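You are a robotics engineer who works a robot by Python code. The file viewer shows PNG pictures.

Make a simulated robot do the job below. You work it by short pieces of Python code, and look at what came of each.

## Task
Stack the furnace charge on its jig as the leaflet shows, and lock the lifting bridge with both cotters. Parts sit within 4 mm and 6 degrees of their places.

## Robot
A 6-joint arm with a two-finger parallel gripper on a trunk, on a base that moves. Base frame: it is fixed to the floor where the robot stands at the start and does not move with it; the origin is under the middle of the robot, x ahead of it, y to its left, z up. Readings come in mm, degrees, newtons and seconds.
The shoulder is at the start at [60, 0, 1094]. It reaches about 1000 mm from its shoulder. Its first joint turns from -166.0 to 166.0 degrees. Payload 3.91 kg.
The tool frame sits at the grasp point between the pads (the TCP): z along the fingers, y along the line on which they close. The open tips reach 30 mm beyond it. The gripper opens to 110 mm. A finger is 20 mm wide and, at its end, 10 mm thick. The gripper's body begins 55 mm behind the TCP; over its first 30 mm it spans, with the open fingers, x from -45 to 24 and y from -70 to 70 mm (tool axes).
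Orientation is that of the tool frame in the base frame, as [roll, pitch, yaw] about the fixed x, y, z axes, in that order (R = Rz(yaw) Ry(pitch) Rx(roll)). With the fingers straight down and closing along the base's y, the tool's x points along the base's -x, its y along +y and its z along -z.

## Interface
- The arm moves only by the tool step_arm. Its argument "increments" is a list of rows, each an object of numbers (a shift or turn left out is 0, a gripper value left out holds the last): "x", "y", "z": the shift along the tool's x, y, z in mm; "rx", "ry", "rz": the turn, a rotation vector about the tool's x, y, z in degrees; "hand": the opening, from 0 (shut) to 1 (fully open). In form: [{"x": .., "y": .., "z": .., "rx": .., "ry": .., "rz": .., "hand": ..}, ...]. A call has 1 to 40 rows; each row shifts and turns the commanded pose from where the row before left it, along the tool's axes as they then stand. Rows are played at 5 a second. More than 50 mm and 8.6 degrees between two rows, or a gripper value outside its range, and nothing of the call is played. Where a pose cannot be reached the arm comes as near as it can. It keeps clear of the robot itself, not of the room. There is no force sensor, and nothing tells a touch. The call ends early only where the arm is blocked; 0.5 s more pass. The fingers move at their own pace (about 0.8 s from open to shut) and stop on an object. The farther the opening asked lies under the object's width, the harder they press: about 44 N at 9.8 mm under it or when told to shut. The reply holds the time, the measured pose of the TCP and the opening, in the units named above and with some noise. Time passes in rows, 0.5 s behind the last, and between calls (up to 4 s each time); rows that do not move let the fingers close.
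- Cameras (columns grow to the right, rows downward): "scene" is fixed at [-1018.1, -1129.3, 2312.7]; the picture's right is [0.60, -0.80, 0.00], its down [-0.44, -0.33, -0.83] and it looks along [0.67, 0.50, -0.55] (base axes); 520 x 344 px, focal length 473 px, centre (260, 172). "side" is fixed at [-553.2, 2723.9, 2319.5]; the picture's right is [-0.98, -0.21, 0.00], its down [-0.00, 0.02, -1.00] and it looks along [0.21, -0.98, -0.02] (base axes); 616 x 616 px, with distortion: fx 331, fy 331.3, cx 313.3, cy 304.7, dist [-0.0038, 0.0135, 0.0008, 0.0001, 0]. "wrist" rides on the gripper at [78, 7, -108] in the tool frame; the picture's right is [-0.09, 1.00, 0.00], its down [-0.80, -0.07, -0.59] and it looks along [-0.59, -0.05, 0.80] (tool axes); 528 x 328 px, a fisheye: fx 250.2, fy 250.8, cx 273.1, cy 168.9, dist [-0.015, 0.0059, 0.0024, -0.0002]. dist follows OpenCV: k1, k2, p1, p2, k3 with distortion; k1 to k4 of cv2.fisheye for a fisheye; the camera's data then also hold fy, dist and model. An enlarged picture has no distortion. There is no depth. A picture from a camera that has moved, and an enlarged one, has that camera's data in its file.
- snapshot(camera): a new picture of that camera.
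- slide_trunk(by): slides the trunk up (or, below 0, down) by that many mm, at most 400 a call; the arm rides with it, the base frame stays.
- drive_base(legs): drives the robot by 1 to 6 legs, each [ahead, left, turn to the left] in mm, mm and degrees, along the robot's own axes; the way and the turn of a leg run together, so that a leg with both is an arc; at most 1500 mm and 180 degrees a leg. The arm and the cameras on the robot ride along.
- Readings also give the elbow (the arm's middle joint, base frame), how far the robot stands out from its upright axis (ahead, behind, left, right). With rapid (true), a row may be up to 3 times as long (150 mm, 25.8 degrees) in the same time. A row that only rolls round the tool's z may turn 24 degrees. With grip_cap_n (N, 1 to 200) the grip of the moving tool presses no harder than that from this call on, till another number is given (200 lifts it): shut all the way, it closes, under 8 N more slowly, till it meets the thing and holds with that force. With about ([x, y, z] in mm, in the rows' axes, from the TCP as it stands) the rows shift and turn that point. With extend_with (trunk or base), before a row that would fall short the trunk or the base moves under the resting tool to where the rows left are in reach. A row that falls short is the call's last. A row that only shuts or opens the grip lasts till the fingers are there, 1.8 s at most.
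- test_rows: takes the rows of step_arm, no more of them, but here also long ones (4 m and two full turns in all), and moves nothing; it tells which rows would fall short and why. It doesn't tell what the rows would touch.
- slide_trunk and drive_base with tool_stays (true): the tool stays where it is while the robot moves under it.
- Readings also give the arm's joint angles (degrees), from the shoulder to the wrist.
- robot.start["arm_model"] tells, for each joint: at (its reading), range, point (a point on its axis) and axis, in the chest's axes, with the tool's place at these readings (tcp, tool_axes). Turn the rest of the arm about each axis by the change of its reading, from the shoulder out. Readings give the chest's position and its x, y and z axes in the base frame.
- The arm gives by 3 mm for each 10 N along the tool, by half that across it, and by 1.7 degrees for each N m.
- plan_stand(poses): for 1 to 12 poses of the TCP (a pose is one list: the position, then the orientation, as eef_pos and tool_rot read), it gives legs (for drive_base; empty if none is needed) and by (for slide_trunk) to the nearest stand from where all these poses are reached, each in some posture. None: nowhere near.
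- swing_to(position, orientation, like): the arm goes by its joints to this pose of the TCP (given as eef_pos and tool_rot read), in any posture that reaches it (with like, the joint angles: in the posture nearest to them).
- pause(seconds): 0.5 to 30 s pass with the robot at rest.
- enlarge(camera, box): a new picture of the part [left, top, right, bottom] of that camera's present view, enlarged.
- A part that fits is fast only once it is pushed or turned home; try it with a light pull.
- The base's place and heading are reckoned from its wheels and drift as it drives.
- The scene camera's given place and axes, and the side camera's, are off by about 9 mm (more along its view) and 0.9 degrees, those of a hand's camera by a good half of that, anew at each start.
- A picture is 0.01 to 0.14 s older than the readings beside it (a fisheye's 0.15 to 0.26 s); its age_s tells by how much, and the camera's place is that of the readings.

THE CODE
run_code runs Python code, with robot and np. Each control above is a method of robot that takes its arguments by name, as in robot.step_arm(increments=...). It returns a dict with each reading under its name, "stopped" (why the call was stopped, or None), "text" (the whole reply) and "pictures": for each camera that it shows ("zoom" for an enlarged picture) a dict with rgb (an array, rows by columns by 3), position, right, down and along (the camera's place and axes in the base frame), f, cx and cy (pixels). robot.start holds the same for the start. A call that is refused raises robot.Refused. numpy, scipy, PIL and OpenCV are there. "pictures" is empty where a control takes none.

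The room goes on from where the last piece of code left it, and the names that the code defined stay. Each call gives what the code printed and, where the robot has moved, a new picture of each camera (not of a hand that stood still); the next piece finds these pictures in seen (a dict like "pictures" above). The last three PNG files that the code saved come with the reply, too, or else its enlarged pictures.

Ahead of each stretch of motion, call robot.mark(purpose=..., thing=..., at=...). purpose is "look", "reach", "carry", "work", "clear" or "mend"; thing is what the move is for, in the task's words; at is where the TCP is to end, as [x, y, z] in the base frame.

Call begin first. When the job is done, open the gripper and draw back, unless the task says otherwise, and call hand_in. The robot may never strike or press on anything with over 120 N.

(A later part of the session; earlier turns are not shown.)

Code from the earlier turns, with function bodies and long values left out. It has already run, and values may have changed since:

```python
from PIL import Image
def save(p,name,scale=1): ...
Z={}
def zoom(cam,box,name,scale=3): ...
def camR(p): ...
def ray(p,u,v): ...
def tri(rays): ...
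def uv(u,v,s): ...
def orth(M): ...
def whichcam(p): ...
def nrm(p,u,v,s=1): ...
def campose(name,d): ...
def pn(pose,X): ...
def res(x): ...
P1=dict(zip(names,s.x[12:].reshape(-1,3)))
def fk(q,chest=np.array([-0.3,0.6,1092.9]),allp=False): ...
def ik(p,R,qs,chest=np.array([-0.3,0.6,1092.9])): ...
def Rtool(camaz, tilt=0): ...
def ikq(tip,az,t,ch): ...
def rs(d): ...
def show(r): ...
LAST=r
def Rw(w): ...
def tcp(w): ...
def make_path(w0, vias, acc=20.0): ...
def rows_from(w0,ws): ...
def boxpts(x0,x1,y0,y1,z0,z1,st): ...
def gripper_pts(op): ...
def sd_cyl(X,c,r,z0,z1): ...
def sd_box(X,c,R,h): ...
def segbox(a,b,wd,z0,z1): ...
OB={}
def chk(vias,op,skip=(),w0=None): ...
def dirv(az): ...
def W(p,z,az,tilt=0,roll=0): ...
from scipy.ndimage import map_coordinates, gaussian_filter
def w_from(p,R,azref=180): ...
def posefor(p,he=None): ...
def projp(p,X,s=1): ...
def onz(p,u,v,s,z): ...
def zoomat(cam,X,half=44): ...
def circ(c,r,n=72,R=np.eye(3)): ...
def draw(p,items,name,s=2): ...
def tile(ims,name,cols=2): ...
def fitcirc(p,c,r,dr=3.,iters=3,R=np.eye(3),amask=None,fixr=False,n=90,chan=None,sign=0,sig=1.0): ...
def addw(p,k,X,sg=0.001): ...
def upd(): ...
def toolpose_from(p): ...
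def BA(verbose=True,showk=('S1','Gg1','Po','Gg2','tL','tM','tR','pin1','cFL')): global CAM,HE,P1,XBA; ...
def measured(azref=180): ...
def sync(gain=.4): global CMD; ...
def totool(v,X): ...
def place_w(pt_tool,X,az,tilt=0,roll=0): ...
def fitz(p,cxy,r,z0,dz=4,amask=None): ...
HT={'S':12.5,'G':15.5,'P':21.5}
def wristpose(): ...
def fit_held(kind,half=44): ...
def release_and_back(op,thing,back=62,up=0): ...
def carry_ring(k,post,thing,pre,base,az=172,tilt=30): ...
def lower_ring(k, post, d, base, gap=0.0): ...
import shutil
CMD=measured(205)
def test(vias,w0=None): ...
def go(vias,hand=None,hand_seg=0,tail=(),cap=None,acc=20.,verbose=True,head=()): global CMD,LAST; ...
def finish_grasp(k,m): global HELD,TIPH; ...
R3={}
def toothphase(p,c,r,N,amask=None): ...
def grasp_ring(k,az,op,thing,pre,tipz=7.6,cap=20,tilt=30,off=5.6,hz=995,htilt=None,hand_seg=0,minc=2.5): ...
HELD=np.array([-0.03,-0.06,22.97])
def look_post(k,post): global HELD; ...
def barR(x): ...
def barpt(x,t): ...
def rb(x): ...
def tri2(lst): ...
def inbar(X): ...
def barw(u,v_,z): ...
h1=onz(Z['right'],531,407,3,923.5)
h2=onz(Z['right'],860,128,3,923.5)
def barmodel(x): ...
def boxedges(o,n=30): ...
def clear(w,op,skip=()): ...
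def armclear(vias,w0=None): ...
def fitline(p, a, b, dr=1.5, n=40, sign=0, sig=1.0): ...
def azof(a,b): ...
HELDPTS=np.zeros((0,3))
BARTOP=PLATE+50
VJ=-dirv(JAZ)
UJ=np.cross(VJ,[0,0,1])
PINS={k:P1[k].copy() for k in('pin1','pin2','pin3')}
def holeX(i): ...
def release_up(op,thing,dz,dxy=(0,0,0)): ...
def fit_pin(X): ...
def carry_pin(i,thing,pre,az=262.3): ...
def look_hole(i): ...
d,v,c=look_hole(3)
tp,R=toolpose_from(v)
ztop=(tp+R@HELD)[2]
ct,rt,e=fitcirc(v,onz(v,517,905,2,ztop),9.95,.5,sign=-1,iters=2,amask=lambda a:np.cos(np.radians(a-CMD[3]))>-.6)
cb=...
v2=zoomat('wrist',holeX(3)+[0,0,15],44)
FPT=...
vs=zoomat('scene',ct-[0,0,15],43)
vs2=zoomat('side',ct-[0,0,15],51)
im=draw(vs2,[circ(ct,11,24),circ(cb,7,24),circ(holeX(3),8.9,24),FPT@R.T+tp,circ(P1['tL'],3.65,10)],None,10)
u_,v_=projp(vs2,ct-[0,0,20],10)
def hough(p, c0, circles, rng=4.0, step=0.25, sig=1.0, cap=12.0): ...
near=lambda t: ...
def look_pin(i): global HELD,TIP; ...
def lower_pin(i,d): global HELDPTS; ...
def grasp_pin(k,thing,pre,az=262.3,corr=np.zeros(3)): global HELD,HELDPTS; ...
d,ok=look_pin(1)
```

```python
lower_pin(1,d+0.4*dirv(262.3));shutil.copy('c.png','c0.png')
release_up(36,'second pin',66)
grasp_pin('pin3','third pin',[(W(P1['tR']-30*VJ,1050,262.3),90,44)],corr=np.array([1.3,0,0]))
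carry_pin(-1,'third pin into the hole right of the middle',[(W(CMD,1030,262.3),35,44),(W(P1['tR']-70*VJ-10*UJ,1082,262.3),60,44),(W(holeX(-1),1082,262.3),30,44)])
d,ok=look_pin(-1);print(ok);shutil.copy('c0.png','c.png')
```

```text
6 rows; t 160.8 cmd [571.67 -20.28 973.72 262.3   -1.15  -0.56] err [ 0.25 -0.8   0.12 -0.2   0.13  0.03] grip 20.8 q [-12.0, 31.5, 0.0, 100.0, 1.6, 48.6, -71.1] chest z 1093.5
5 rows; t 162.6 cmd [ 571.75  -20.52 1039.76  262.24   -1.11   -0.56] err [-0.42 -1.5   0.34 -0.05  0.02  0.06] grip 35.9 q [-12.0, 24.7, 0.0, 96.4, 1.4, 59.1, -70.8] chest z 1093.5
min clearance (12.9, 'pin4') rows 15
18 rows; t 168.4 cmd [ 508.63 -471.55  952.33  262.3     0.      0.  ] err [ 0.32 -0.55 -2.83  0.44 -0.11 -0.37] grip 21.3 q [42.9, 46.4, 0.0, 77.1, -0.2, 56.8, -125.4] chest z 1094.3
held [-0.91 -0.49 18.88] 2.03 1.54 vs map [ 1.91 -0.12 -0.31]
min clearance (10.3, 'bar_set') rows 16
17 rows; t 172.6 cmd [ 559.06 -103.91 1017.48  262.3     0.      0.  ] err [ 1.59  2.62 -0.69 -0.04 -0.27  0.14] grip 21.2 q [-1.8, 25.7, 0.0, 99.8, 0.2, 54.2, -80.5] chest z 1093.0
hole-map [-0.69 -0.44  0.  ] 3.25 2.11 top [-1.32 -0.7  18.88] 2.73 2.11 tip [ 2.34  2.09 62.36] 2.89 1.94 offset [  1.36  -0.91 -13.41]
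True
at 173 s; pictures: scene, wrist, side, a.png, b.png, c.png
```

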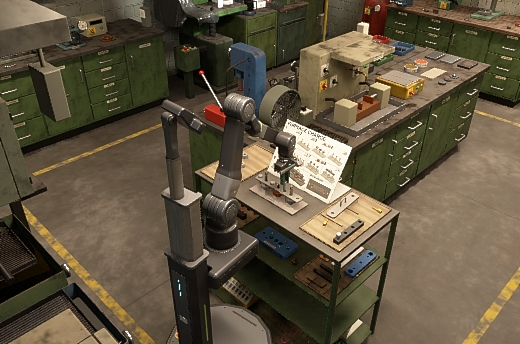

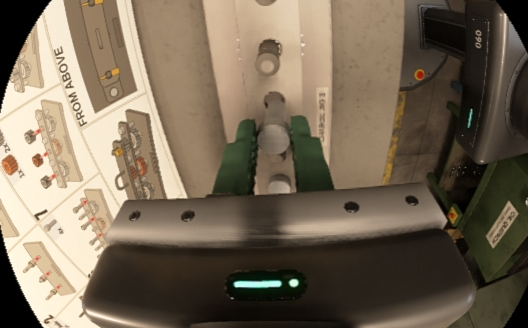

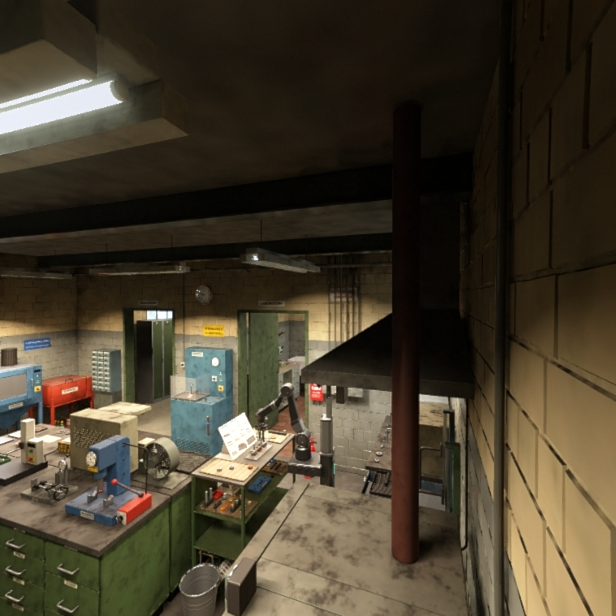

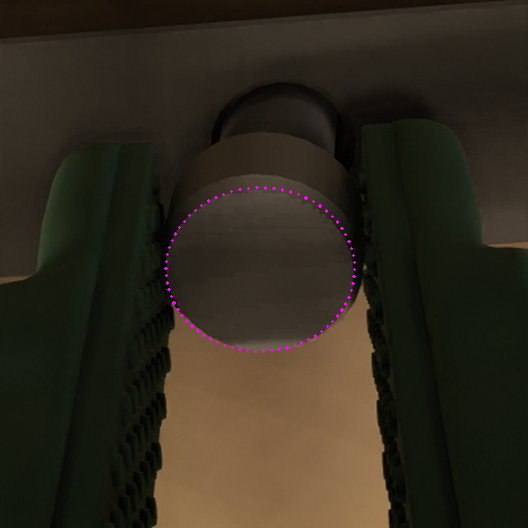

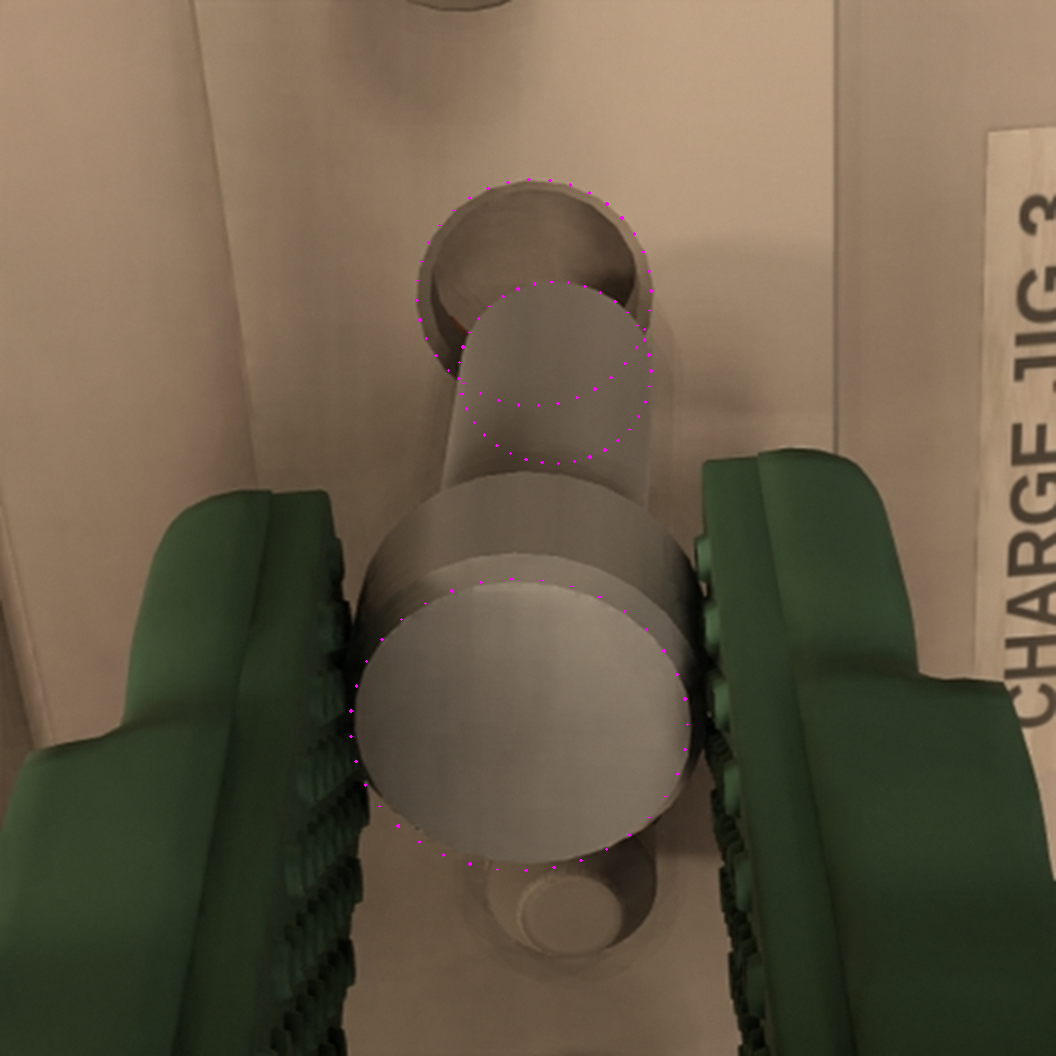

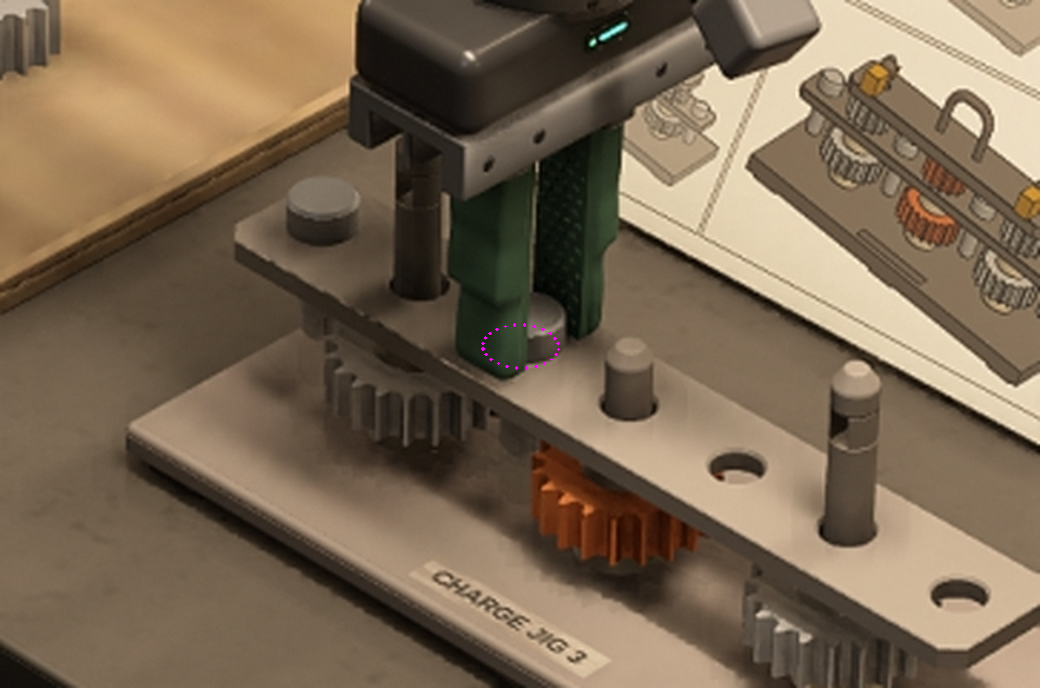

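```python
def lower_pin(i,d):
    global HELDPTS
    p_c,R_c=tcp(CMD);tip_c=p_c+R_c@TIP;a=(TIP-HELD)/43.5
    t=-.8*np.degrees(a[0]);ro=.9*np.degrees(a[1]);az=CMD[3]
    tp,R=wristpose();zerr=((tp[2]+LAST['eef_pos'][2])/2-p_c[2])*.7
    xy=(tip_c+d)[:2];x1=place_w(TIP,np.r_[xy,tip_c[2]-3],az,t,ro);x2=x1.copy();x2[2]-=19;x3=place_w(TIP,np.r_[xy,BARTOP+11+.3-43.5-zerr],az,t,ro)
    p3,R3_=tcp(x3);low=min((p3+R3_@[x,y,30])[2] for x in(-9,9) for y in(-18,18))+zerr;x3[2]+=max(0,BARTOP+.2-low);print('tips over bar',low-BARTOP)
    go([(x1,2,14),(x2,0,8),(x3,0,15)])
    HELDPTS=np.zeros((0,3));OB['pinset%d'%i]=('cyl',holeX(i),11,BARTOP,BARTOP+11)
    vs=zoomat('scene',holeX(i),30);draw(vs,[circ(holeX(i)+[0,0,.7],11,24)],'c.png',2)
lower_pin(-1,d+0.4*dirv(262.3));shutil.copy('c.png','c0.png')
release_up(36,'third pin',66)
grasp_pin('pin4','fourth pin',[(W(P1['tR']-50*VJ-10*UJ,1048,262.3),60,44)],corr=np.array([.4,0,1.]))
carry_pin(-3,'fourth pin into the right end hole',[(W(CMD,1034,262.3),40,44),(W(holeX(-3),1038,262.3),18,44)])
d,ok=look_pin(-3);print(ok);shutil.copy('c0.png','c.png')
```

```text
tips over bar -1.3299902064892422
7 rows; t 174.3 cmd [ 558.22 -107.12  973.02  262.3    -3.85    3.3 ] err [ 1.87  1.36  1.57  0.02  0.04 -0.2 ] grip 21.2 q [0.7, 29.2, 0.0, 103.3, 4.9, 43.9, -86.2] chest z 1093.1
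5 rows; t 176.1 cmd [ 558.78 -106.71 1039.49  262.31   -3.84    3.25] err [ 0.78  1.07  0.5  -0.06 -0.28  0.28] grip 36.1 q [0.9, 22.1, 0.0, 99.7, 4.5, 54.3, -85.5] chest z 1093.0
min clearance (18.9, 'tR') rows 14
17 rows; t 181.2 cmd [ 453.   -464.39  953.33  262.3     0.      0.  ] err [ 0.68 -1.39  0.09 -0.05  0.24 -0.32] grip 20.9 q [46.6, 42.1, 0.0, 85.0, -0.4, 52.8, -128.5] chest z 1093.2
held [-1.91 -0.31 22.78] 2.23 1.75 vs map [ 1.05  1.31 -0.18]
min clearance (10.3, 'bar_set') rows 13
14 rows; t 184.9 cmd [ 547.72 -188.7  1021.38  262.3     0.      0.  ] err [-1.75  0.63 -1.14 -0.01 -0.06  0.07] grip 20.9 q [10.5, 26.2, 0.0, 98.3, 0.1, 55.4, -92.8] chest z 1093.3
hole-map [-2.88 -0.81  0.  ] 3.09 2.1 top [-2.02 -0.31 22.78] 2.9 1.92 tip [-0.5   0.86 66.28] 2.77 1.89 offset [  0.84  -1.03 -13.21]
True
at 185 s; pictures: scene, wrist, side, a.png, b.png, c.png
```

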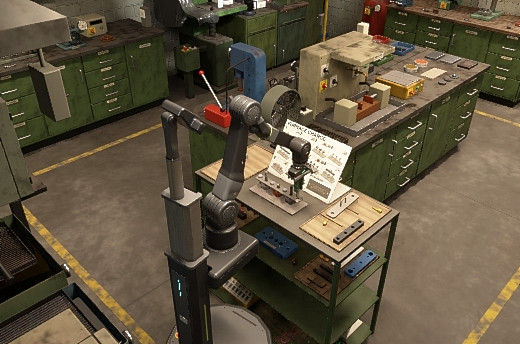

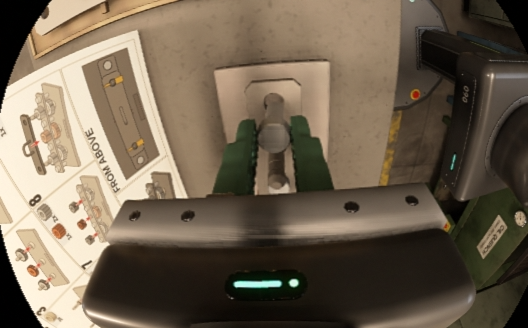

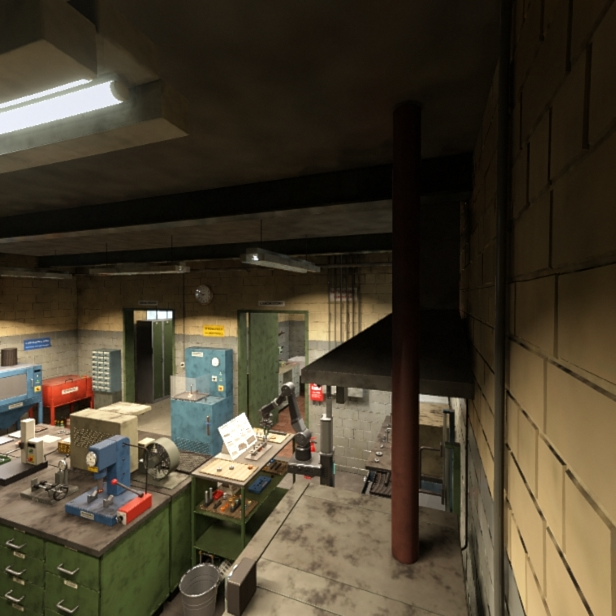

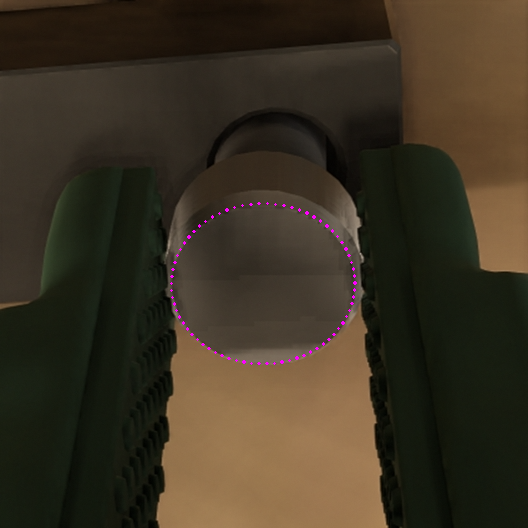

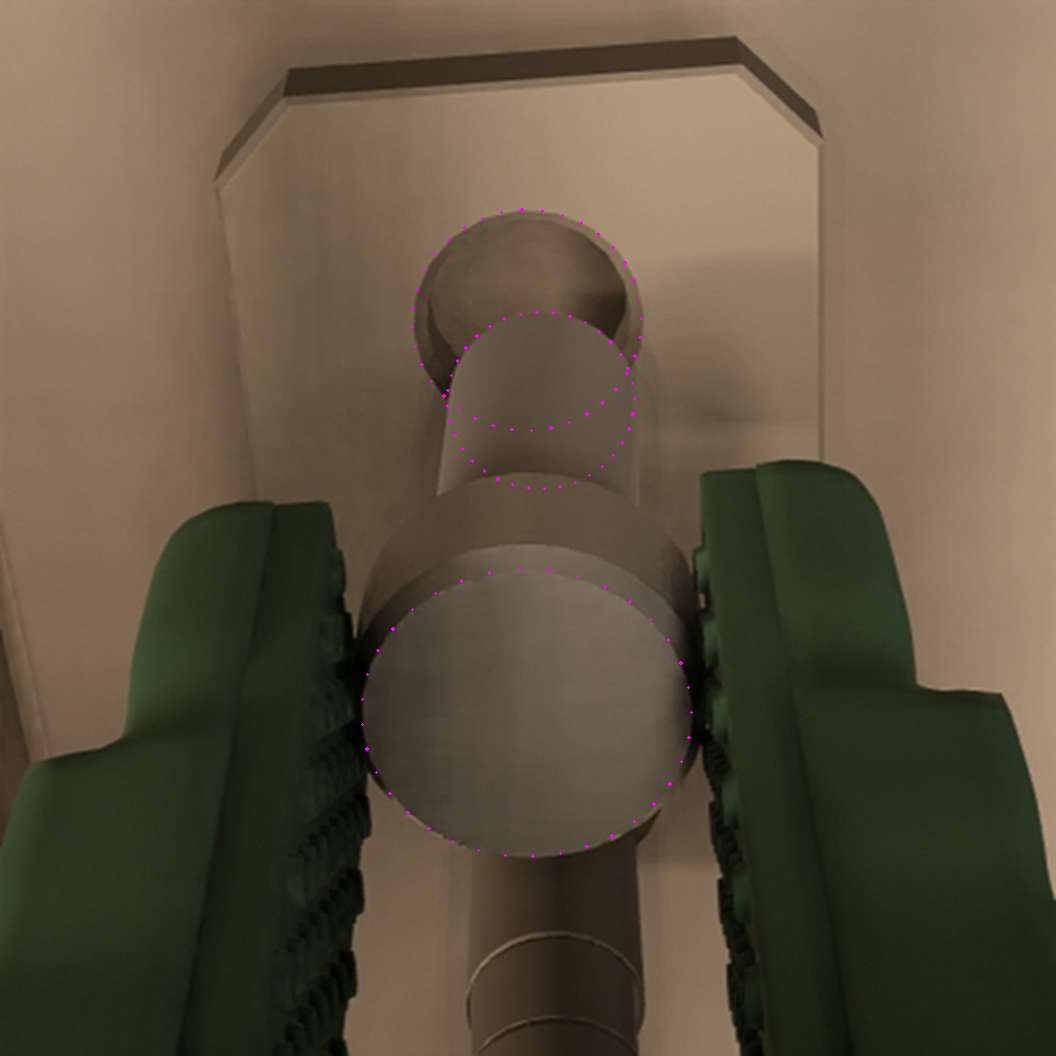

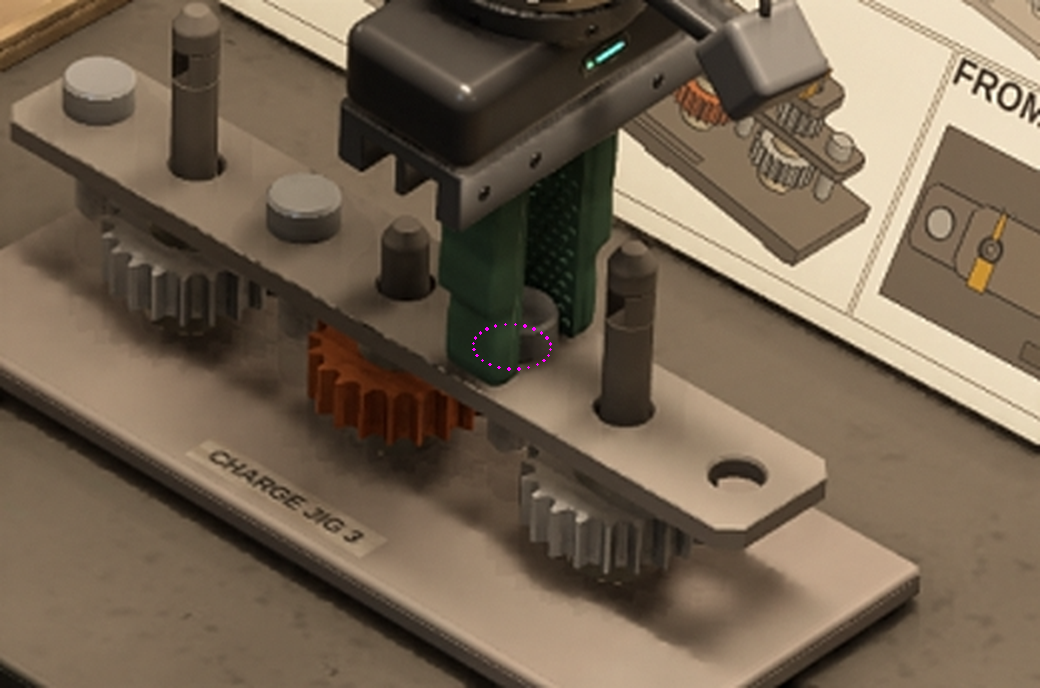

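```python
R3['br4']=robot.enlarge(camera='wrist',box=[15,0,150,70])['pictures']['zoom']
lower_pin(-3,d+0.4*dirv(262.3));shutil.copy('c.png','c0.png')
release_up(36,'fourth pin',64)
HT['P']=21.3
c,r_,e=grasp_ring('Pg2',272.8,54,'far grey pinion',[(W(P1['tL']+60*VJ+10*UJ,1056,268,20),110,44)],tipz=10.5,tilt=25,off=3,cap=30,hz=990)
assert 36<LAST['grip_width']<41 and e<.1
carry_ring('Pg2','tL','grey pinion onto the left post',[(W(CMD,1005,CMD[3],25),55,44),(W(P1['tL']+3*dirv(262),1072,262.3,25),24,44)],BARTOP,az=262.3,tilt=25)
d,ok,v,cp=look_post('Pg2','tL');print(ok)
tile([Image.open('a.png'),Image.open('b.png')],'b.png');shutil.copy('c0.png','c.png')
```

```text
tips over bar 3.372591888354691
6 rows; t 186.5 cmd [ 547.5  -191.02  975.56  262.3    -1.6     1.39] err [-0.47  0.2  -0.6   0.03  0.04  0.05] grip 20.9 q [11.6, 30.6, 0.0, 101.1, 2.3, 47.0, -95.3] chest z 1093.3
5 rows; t 188.3 cmd [ 547.36 -190.96 1039.38  262.31   -1.59    1.41] err [ 0.48 -0.47 -0.04  0.   -0.02 -0.04] grip 35.9 q [11.7, 24.1, 0.0, 97.1, 2.0, 57.4, -95.0] chest z 1093.3
min clearance (23.9, 'tR') rows 18
21 rows; t 195.1 cmd [760.49 305.61 923.5  272.8   25.     0.  ] err [-0.49  0.75 -1.25 -0.14  0.19  0.08] grip 37.4 q [-41.7, 76.2, 0.0, 26.6, -19.4, 93.3, -49.3] chest z 1093.0
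held [ 3.37 -0.05 18.34] moved [-0.34  0.19  0.  ] 7.73 0.018
min clearance (20.7, 'tL') rows 13
14 rows; t 198.3 cmd [ 576.42   20.75 1046.55  262.3    25.      0.  ] err [-1.96 -0.93 -0.25 -0.11 -0.29  0.04] grip 37.4 q [-28.3, 31.4, 0.0, 93.1, -20.9, 71.8, -44.4] chest z 1094.7
ring r 7.73 0.019 slip [0.   0.01 0.  ] post-map [-0.14 -0.49  0.  ] 0.108 offset [  1.49   0.75 -32.21]
True
at 198 s; pictures: scene, wrist, side, a.png, b.png, c.png
```

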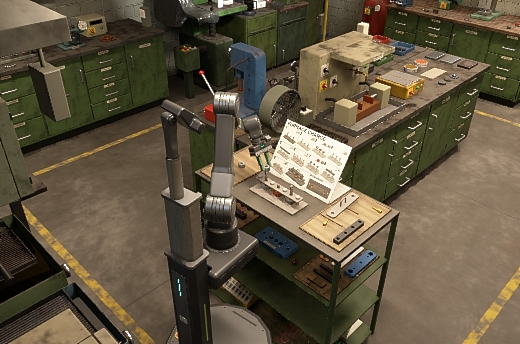

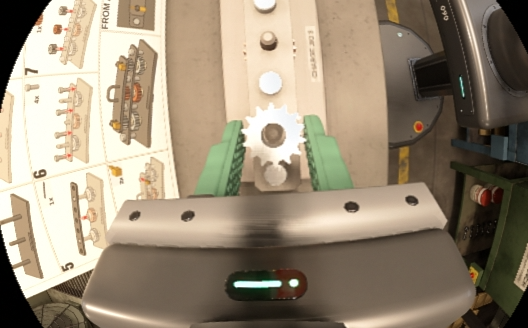

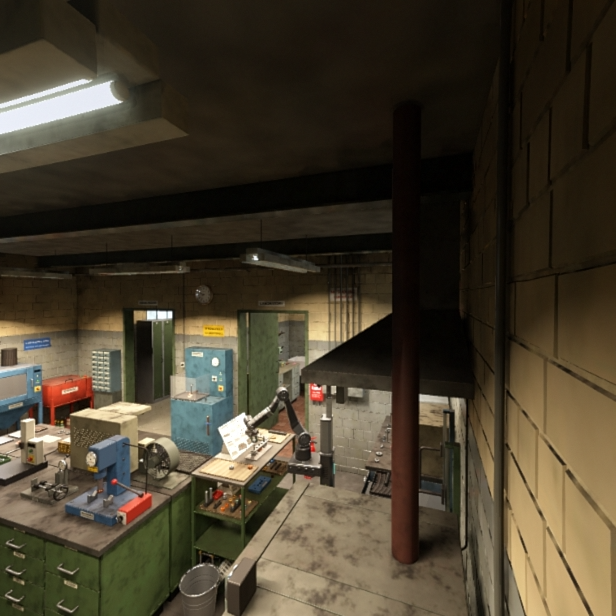

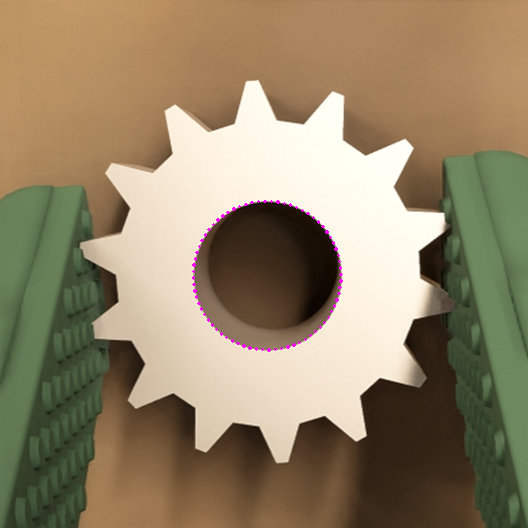

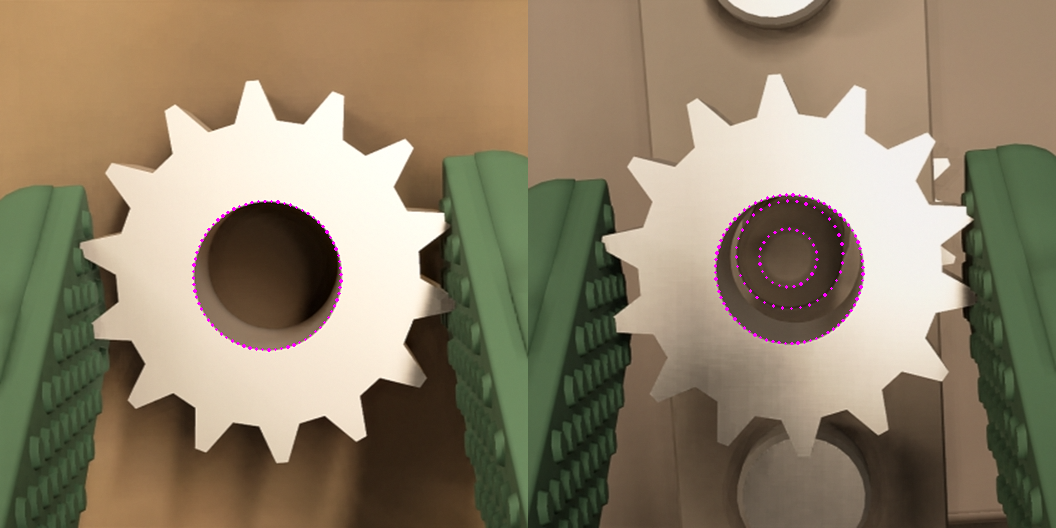

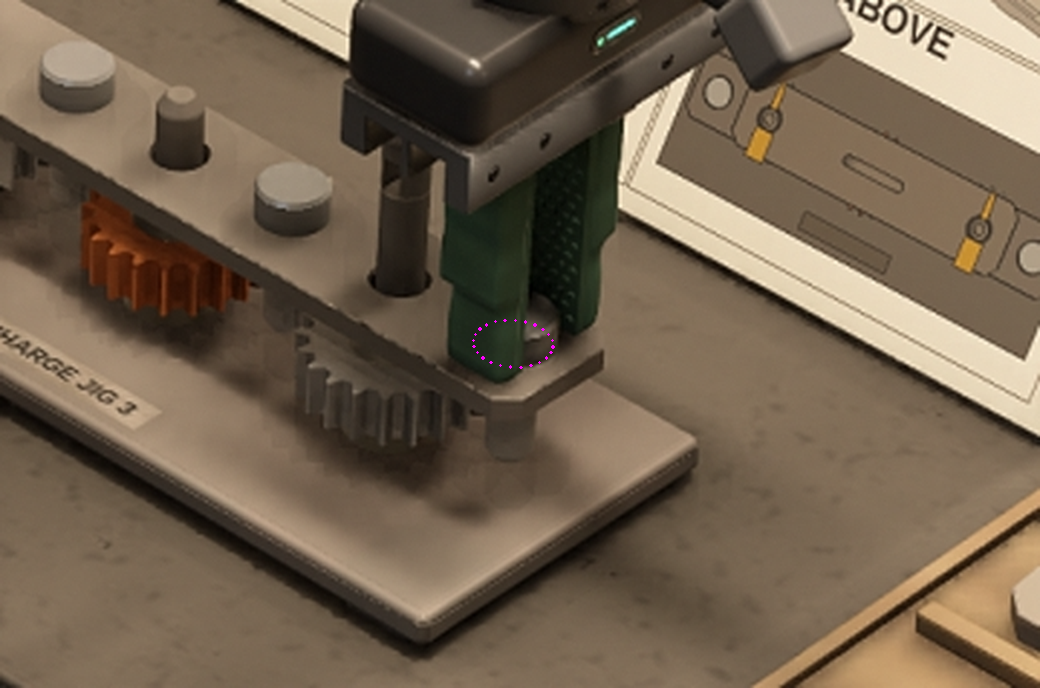

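```python
lower_ring('Pg2','tL',d,BARTOP);shutil.copy('c.png','c0.png')
release_and_back(54,'grey pinion',back=45)
c,r_,e=grasp_ring('Po',272.4,54,'orange pinion',[],tipz=10.5,tilt=25,off=3,cap=30,hz=1012)
assert 36<LAST['grip_width']<41 and e<.1
carry_ring('Po','tM','orange pinion onto the middle post',[(W(CMD,1030,CMD[3],25),60,44),(W(P1['tL']+60*VJ,1062,265,25),50,44),(W(P1['tM']+3*dirv(262),1062,262.3,25),30,44)],BARTOP,az=262.3,tilt=25)
d,ok,v,cp=look_post('Po','tM');print(ok,clear(place_w(HELD,np.r_[P1['tM'][:2],BARTOP+21.3],262.3,25),54,('bar_set',)))
tile([Image.open('a.png'),Image.open('b.png')],'b.png');shutil.copy('c0.png','c.png')
```

```text
dz -66.45055499809428 -66.473710541748
6 rows; t 199.7 cmd [577.91  21.5  980.09 262.3   25.     0.  ] err [-0.98 -1.05  2.21  0.03  0.05 -0.04] grip 37.7 q [-28.3, 37.8, 0.0, 96.1, -22.5, 63.2, -40.7] chest z 1094.8
4 rows; t 201.2 cmd [ 580.18   40.04 1021.53  262.31   25.01   -0.01] err [ 0.14 -0.45 -0.14 -0.01 -0.02 -0.08] grip 53.9 q [-30.2, 35.0, 0.0, 92.3, -20.7, 69.9, -41.9] chest z 1094.7
min clearance (10.9, 'rim0') rows 10
13 rows; t 205.3 cmd [529.67 220.17 923.5  272.4   25.     0.  ] err [ 0.51 -0.47 -0.11 -0.11 -0.   -0.03] grip 37.7 q [-51.3, 48.6, 0.0, 86.8, -17.9, 65.0, -30.3] chest z 1093.4
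held [ 0.75 -0.13 18.93] moved [0.6 0.5 0. ] 7.75 0.001
min clearance (21.6, 'tM') rows 13
14 rows; t 209.3 cmd [ 564.68  -65.13 1014.34  262.3    25.      0.  ] err [-0.38  1.47 -0.59  0.3  -0.08  0.1 ] grip 37.7 q [-18.9, 30.9, 0.0, 101.8, -25.6, 61.2, -48.3] chest z 1093.2
ring r 7.75 0.019 slip [-0.01 -0.   -0.01] post-map [0.88 0.6  0.  ] 0.038 offset [  1.31  -1.27 -31.88]
True (14.3, 'tL')
at 209 s; pictures: scene, wrist, side, a.png, b.png, c.png
```

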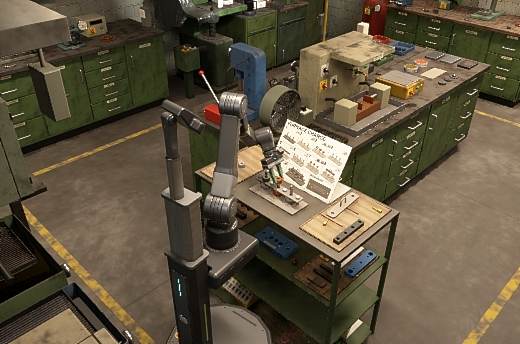

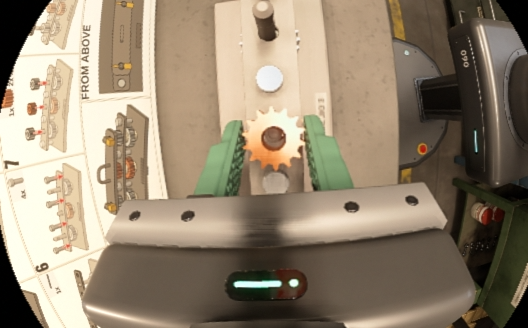

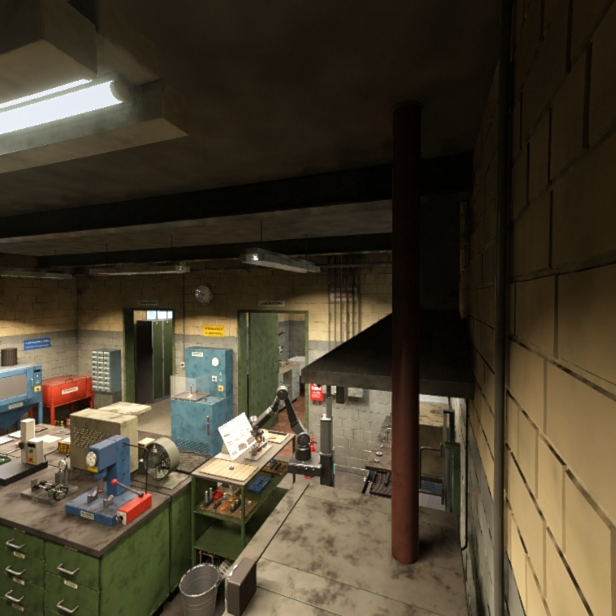

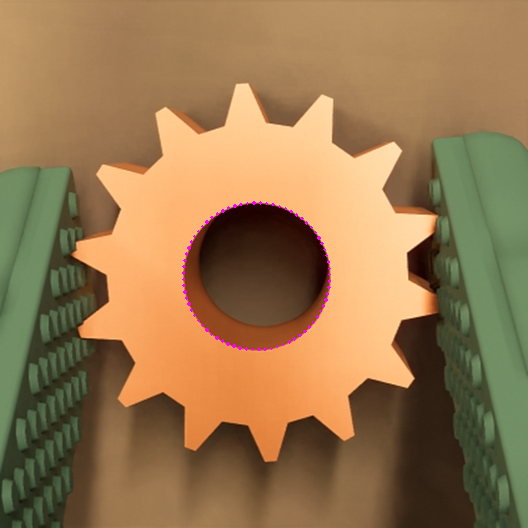

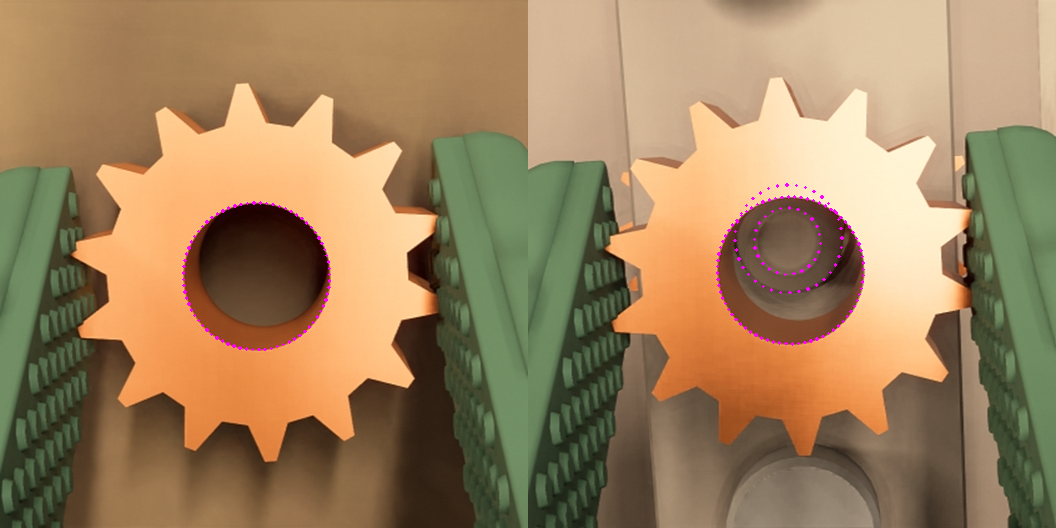

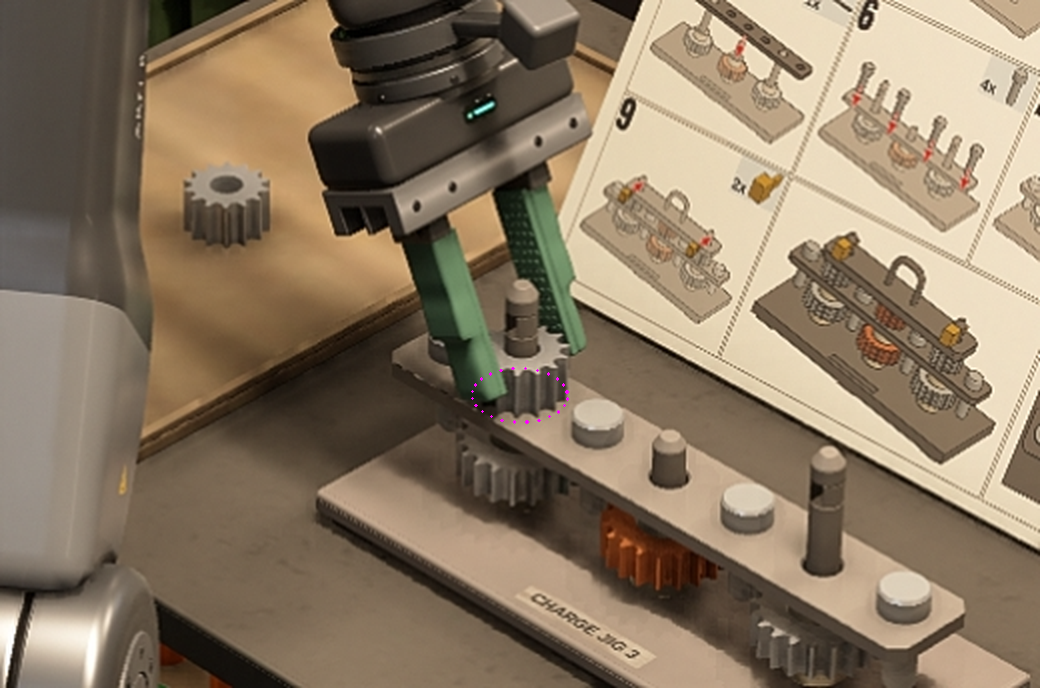

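```python
lower_ring('Po','tM',d,BARTOP);shutil.copy('c.png','c0.png')
release_and_back(54,'orange pinion',back=50,up=10)
c,r_,e=grasp_ring('Pg1',269.5,54,'second grey pinion',[(W(P1['tL']+20*VJ,1044,264,25),50,44)],tipz=10.5,tilt=25,off=3,cap=30,hz=1000)
assert 36<LAST['grip_width']<41 and e<.1
carry_ring('Pg1','tR','second grey pinion onto the right post',[(W(CMD,1010,CMD[3],25),55,44),(W(P1['tL']+70*VJ+5*UJ,1068,265,25),70,44),(W(P1['tR']+3*dirv(262),1068,262.3,25),22,44)],BARTOP,az=262.3,tilt=25)
d,ok,v,cp=look_post('Pg1','tR');print(ok,clear(place_w(HELD,np.r_[P1['tR'][:2],BARTOP+21.3],262.3,25),54,('bar_set',)))
tile([Image.open('a.png'),Image.open('b.png')],'b.png');shutil.copy('c0.png','c.png')
```

```text
dz -32.26066204115932 -32.94983775915682
4 rows; t 210.4 cmd [566.   -66.4  981.73 262.3   25.     0.  ] err [ 0.04  1.15  1.47  0.26 -0.06  0.16] grip 37.7 q [-18.5, 34.4, 0.0, 103.1, -27.0, 56.8, -46.1] chest z 1093.4
5 rows; t 212.0 cmd [ 568.77  -45.11 1037.5   262.38   24.98    0.05] err [-0.39  0.64  0.36  0.11  0.01  0.11] grip 53.9 q [-21.2, 29.5, 0.0, 98.7, -24.0, 66.1, -48.7] chest z 1093.2
min clearance (25.3, 'tL') rows 13
16 rows; t 217.1 cmd [675.65 258.48 923.5  269.5   25.     0.  ] err [-0.34 -0.53 -1.65 -0.15 -0.36 -0.05] grip 38.2 q [-43.1, 62.3, 0.0, 56.6, -17.9, 79.2, -40.0] chest z 1093.7
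held [ 2.09 -0.12 17.23] moved [-1.32  0.86  0.  ] 7.7 0.001
min clearance (20.2, 'tR') rows 15
16 rows; t 220.5 cmd [ 553.38 -148.41 1046.08  262.3    25.      0.  ] err [ 2.31  0.81  0.92  0.05 -0.04 -0.08] grip 38.2 q [-8.1, 26.2, 0.0, 102.8, -27.6, 61.3, -58.5] chest z 1093.5
ring r 7.7 0.001 slip [-0.04  0.04 -0.02] post-map [-0.3  -1.06  0.  ] 0.123 offset [ -1.51  -1.95 -32.61]
False (18.4, 'S5_set')
at 221 s; pictures: scene, wrist, side, a.png, b.png, c.png
```

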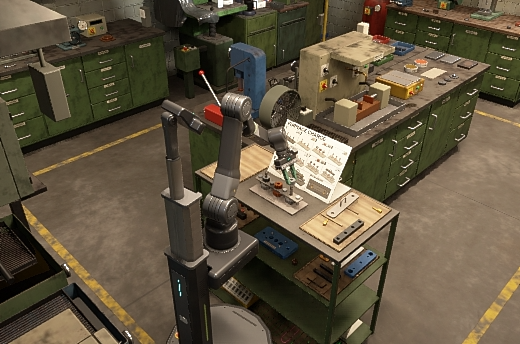

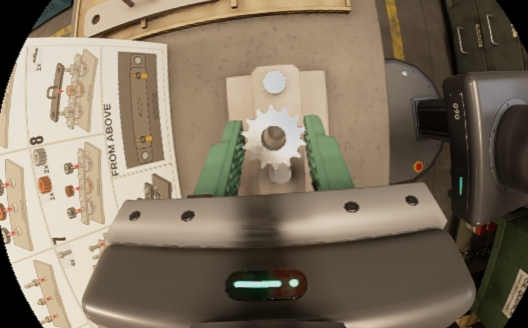

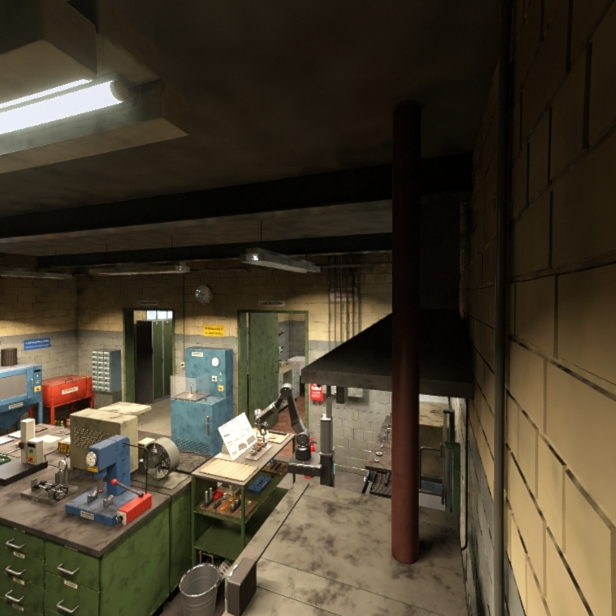

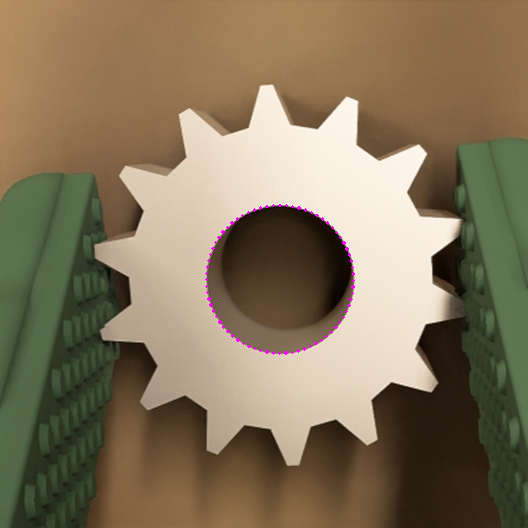

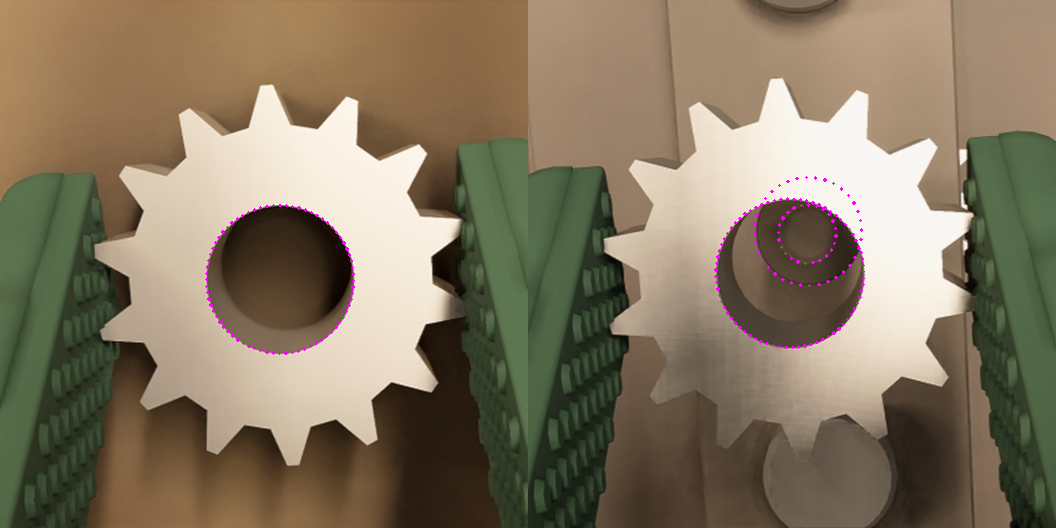

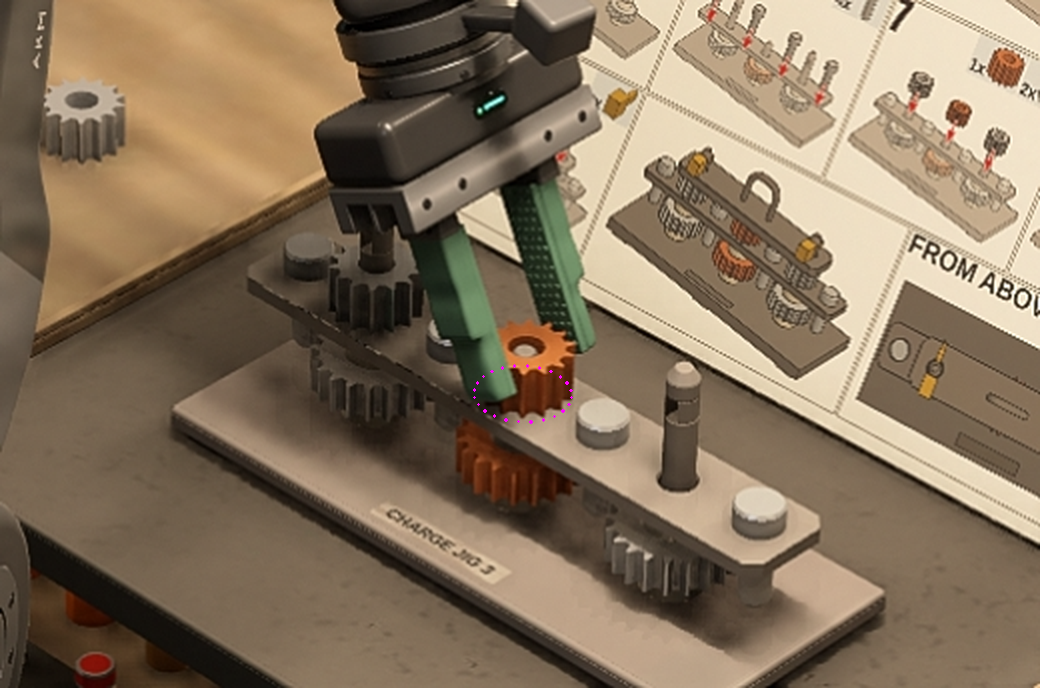

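```python
R3['br5']=robot.enlarge(camera='wrist',box=[60,0,260,60])['pictures']['zoom']
lower_ring('Pg1','tR',d,BARTOP)
Z['brS']=zoomat('scene',(h1+h2)/2+[0,0,10],30);save(Z['brS'],'a.png',3)
Z['brD']=zoomat('side',(h1+h2)/2+[0,0,10],22);save(Z['brD'],'b.png',2)
save(R3['br5'],'c.png',3)
```

```text
dz -66.84153932524214 -66.98895506545557
6 rows; t 222.0 cmd [ 551.87 -150.36  979.16  262.3    25.      0.  ] err [ 1.28 -0.66  3.28  0.02  0.16 -0.08] grip 38.2 q [-7.4, 33.0, 0.0, 107.1, -31.6, 51.4, -52.3] chest z 1093.7
at 222 s; pictures: scene, wrist, side, a.png, b.png, c.png
```

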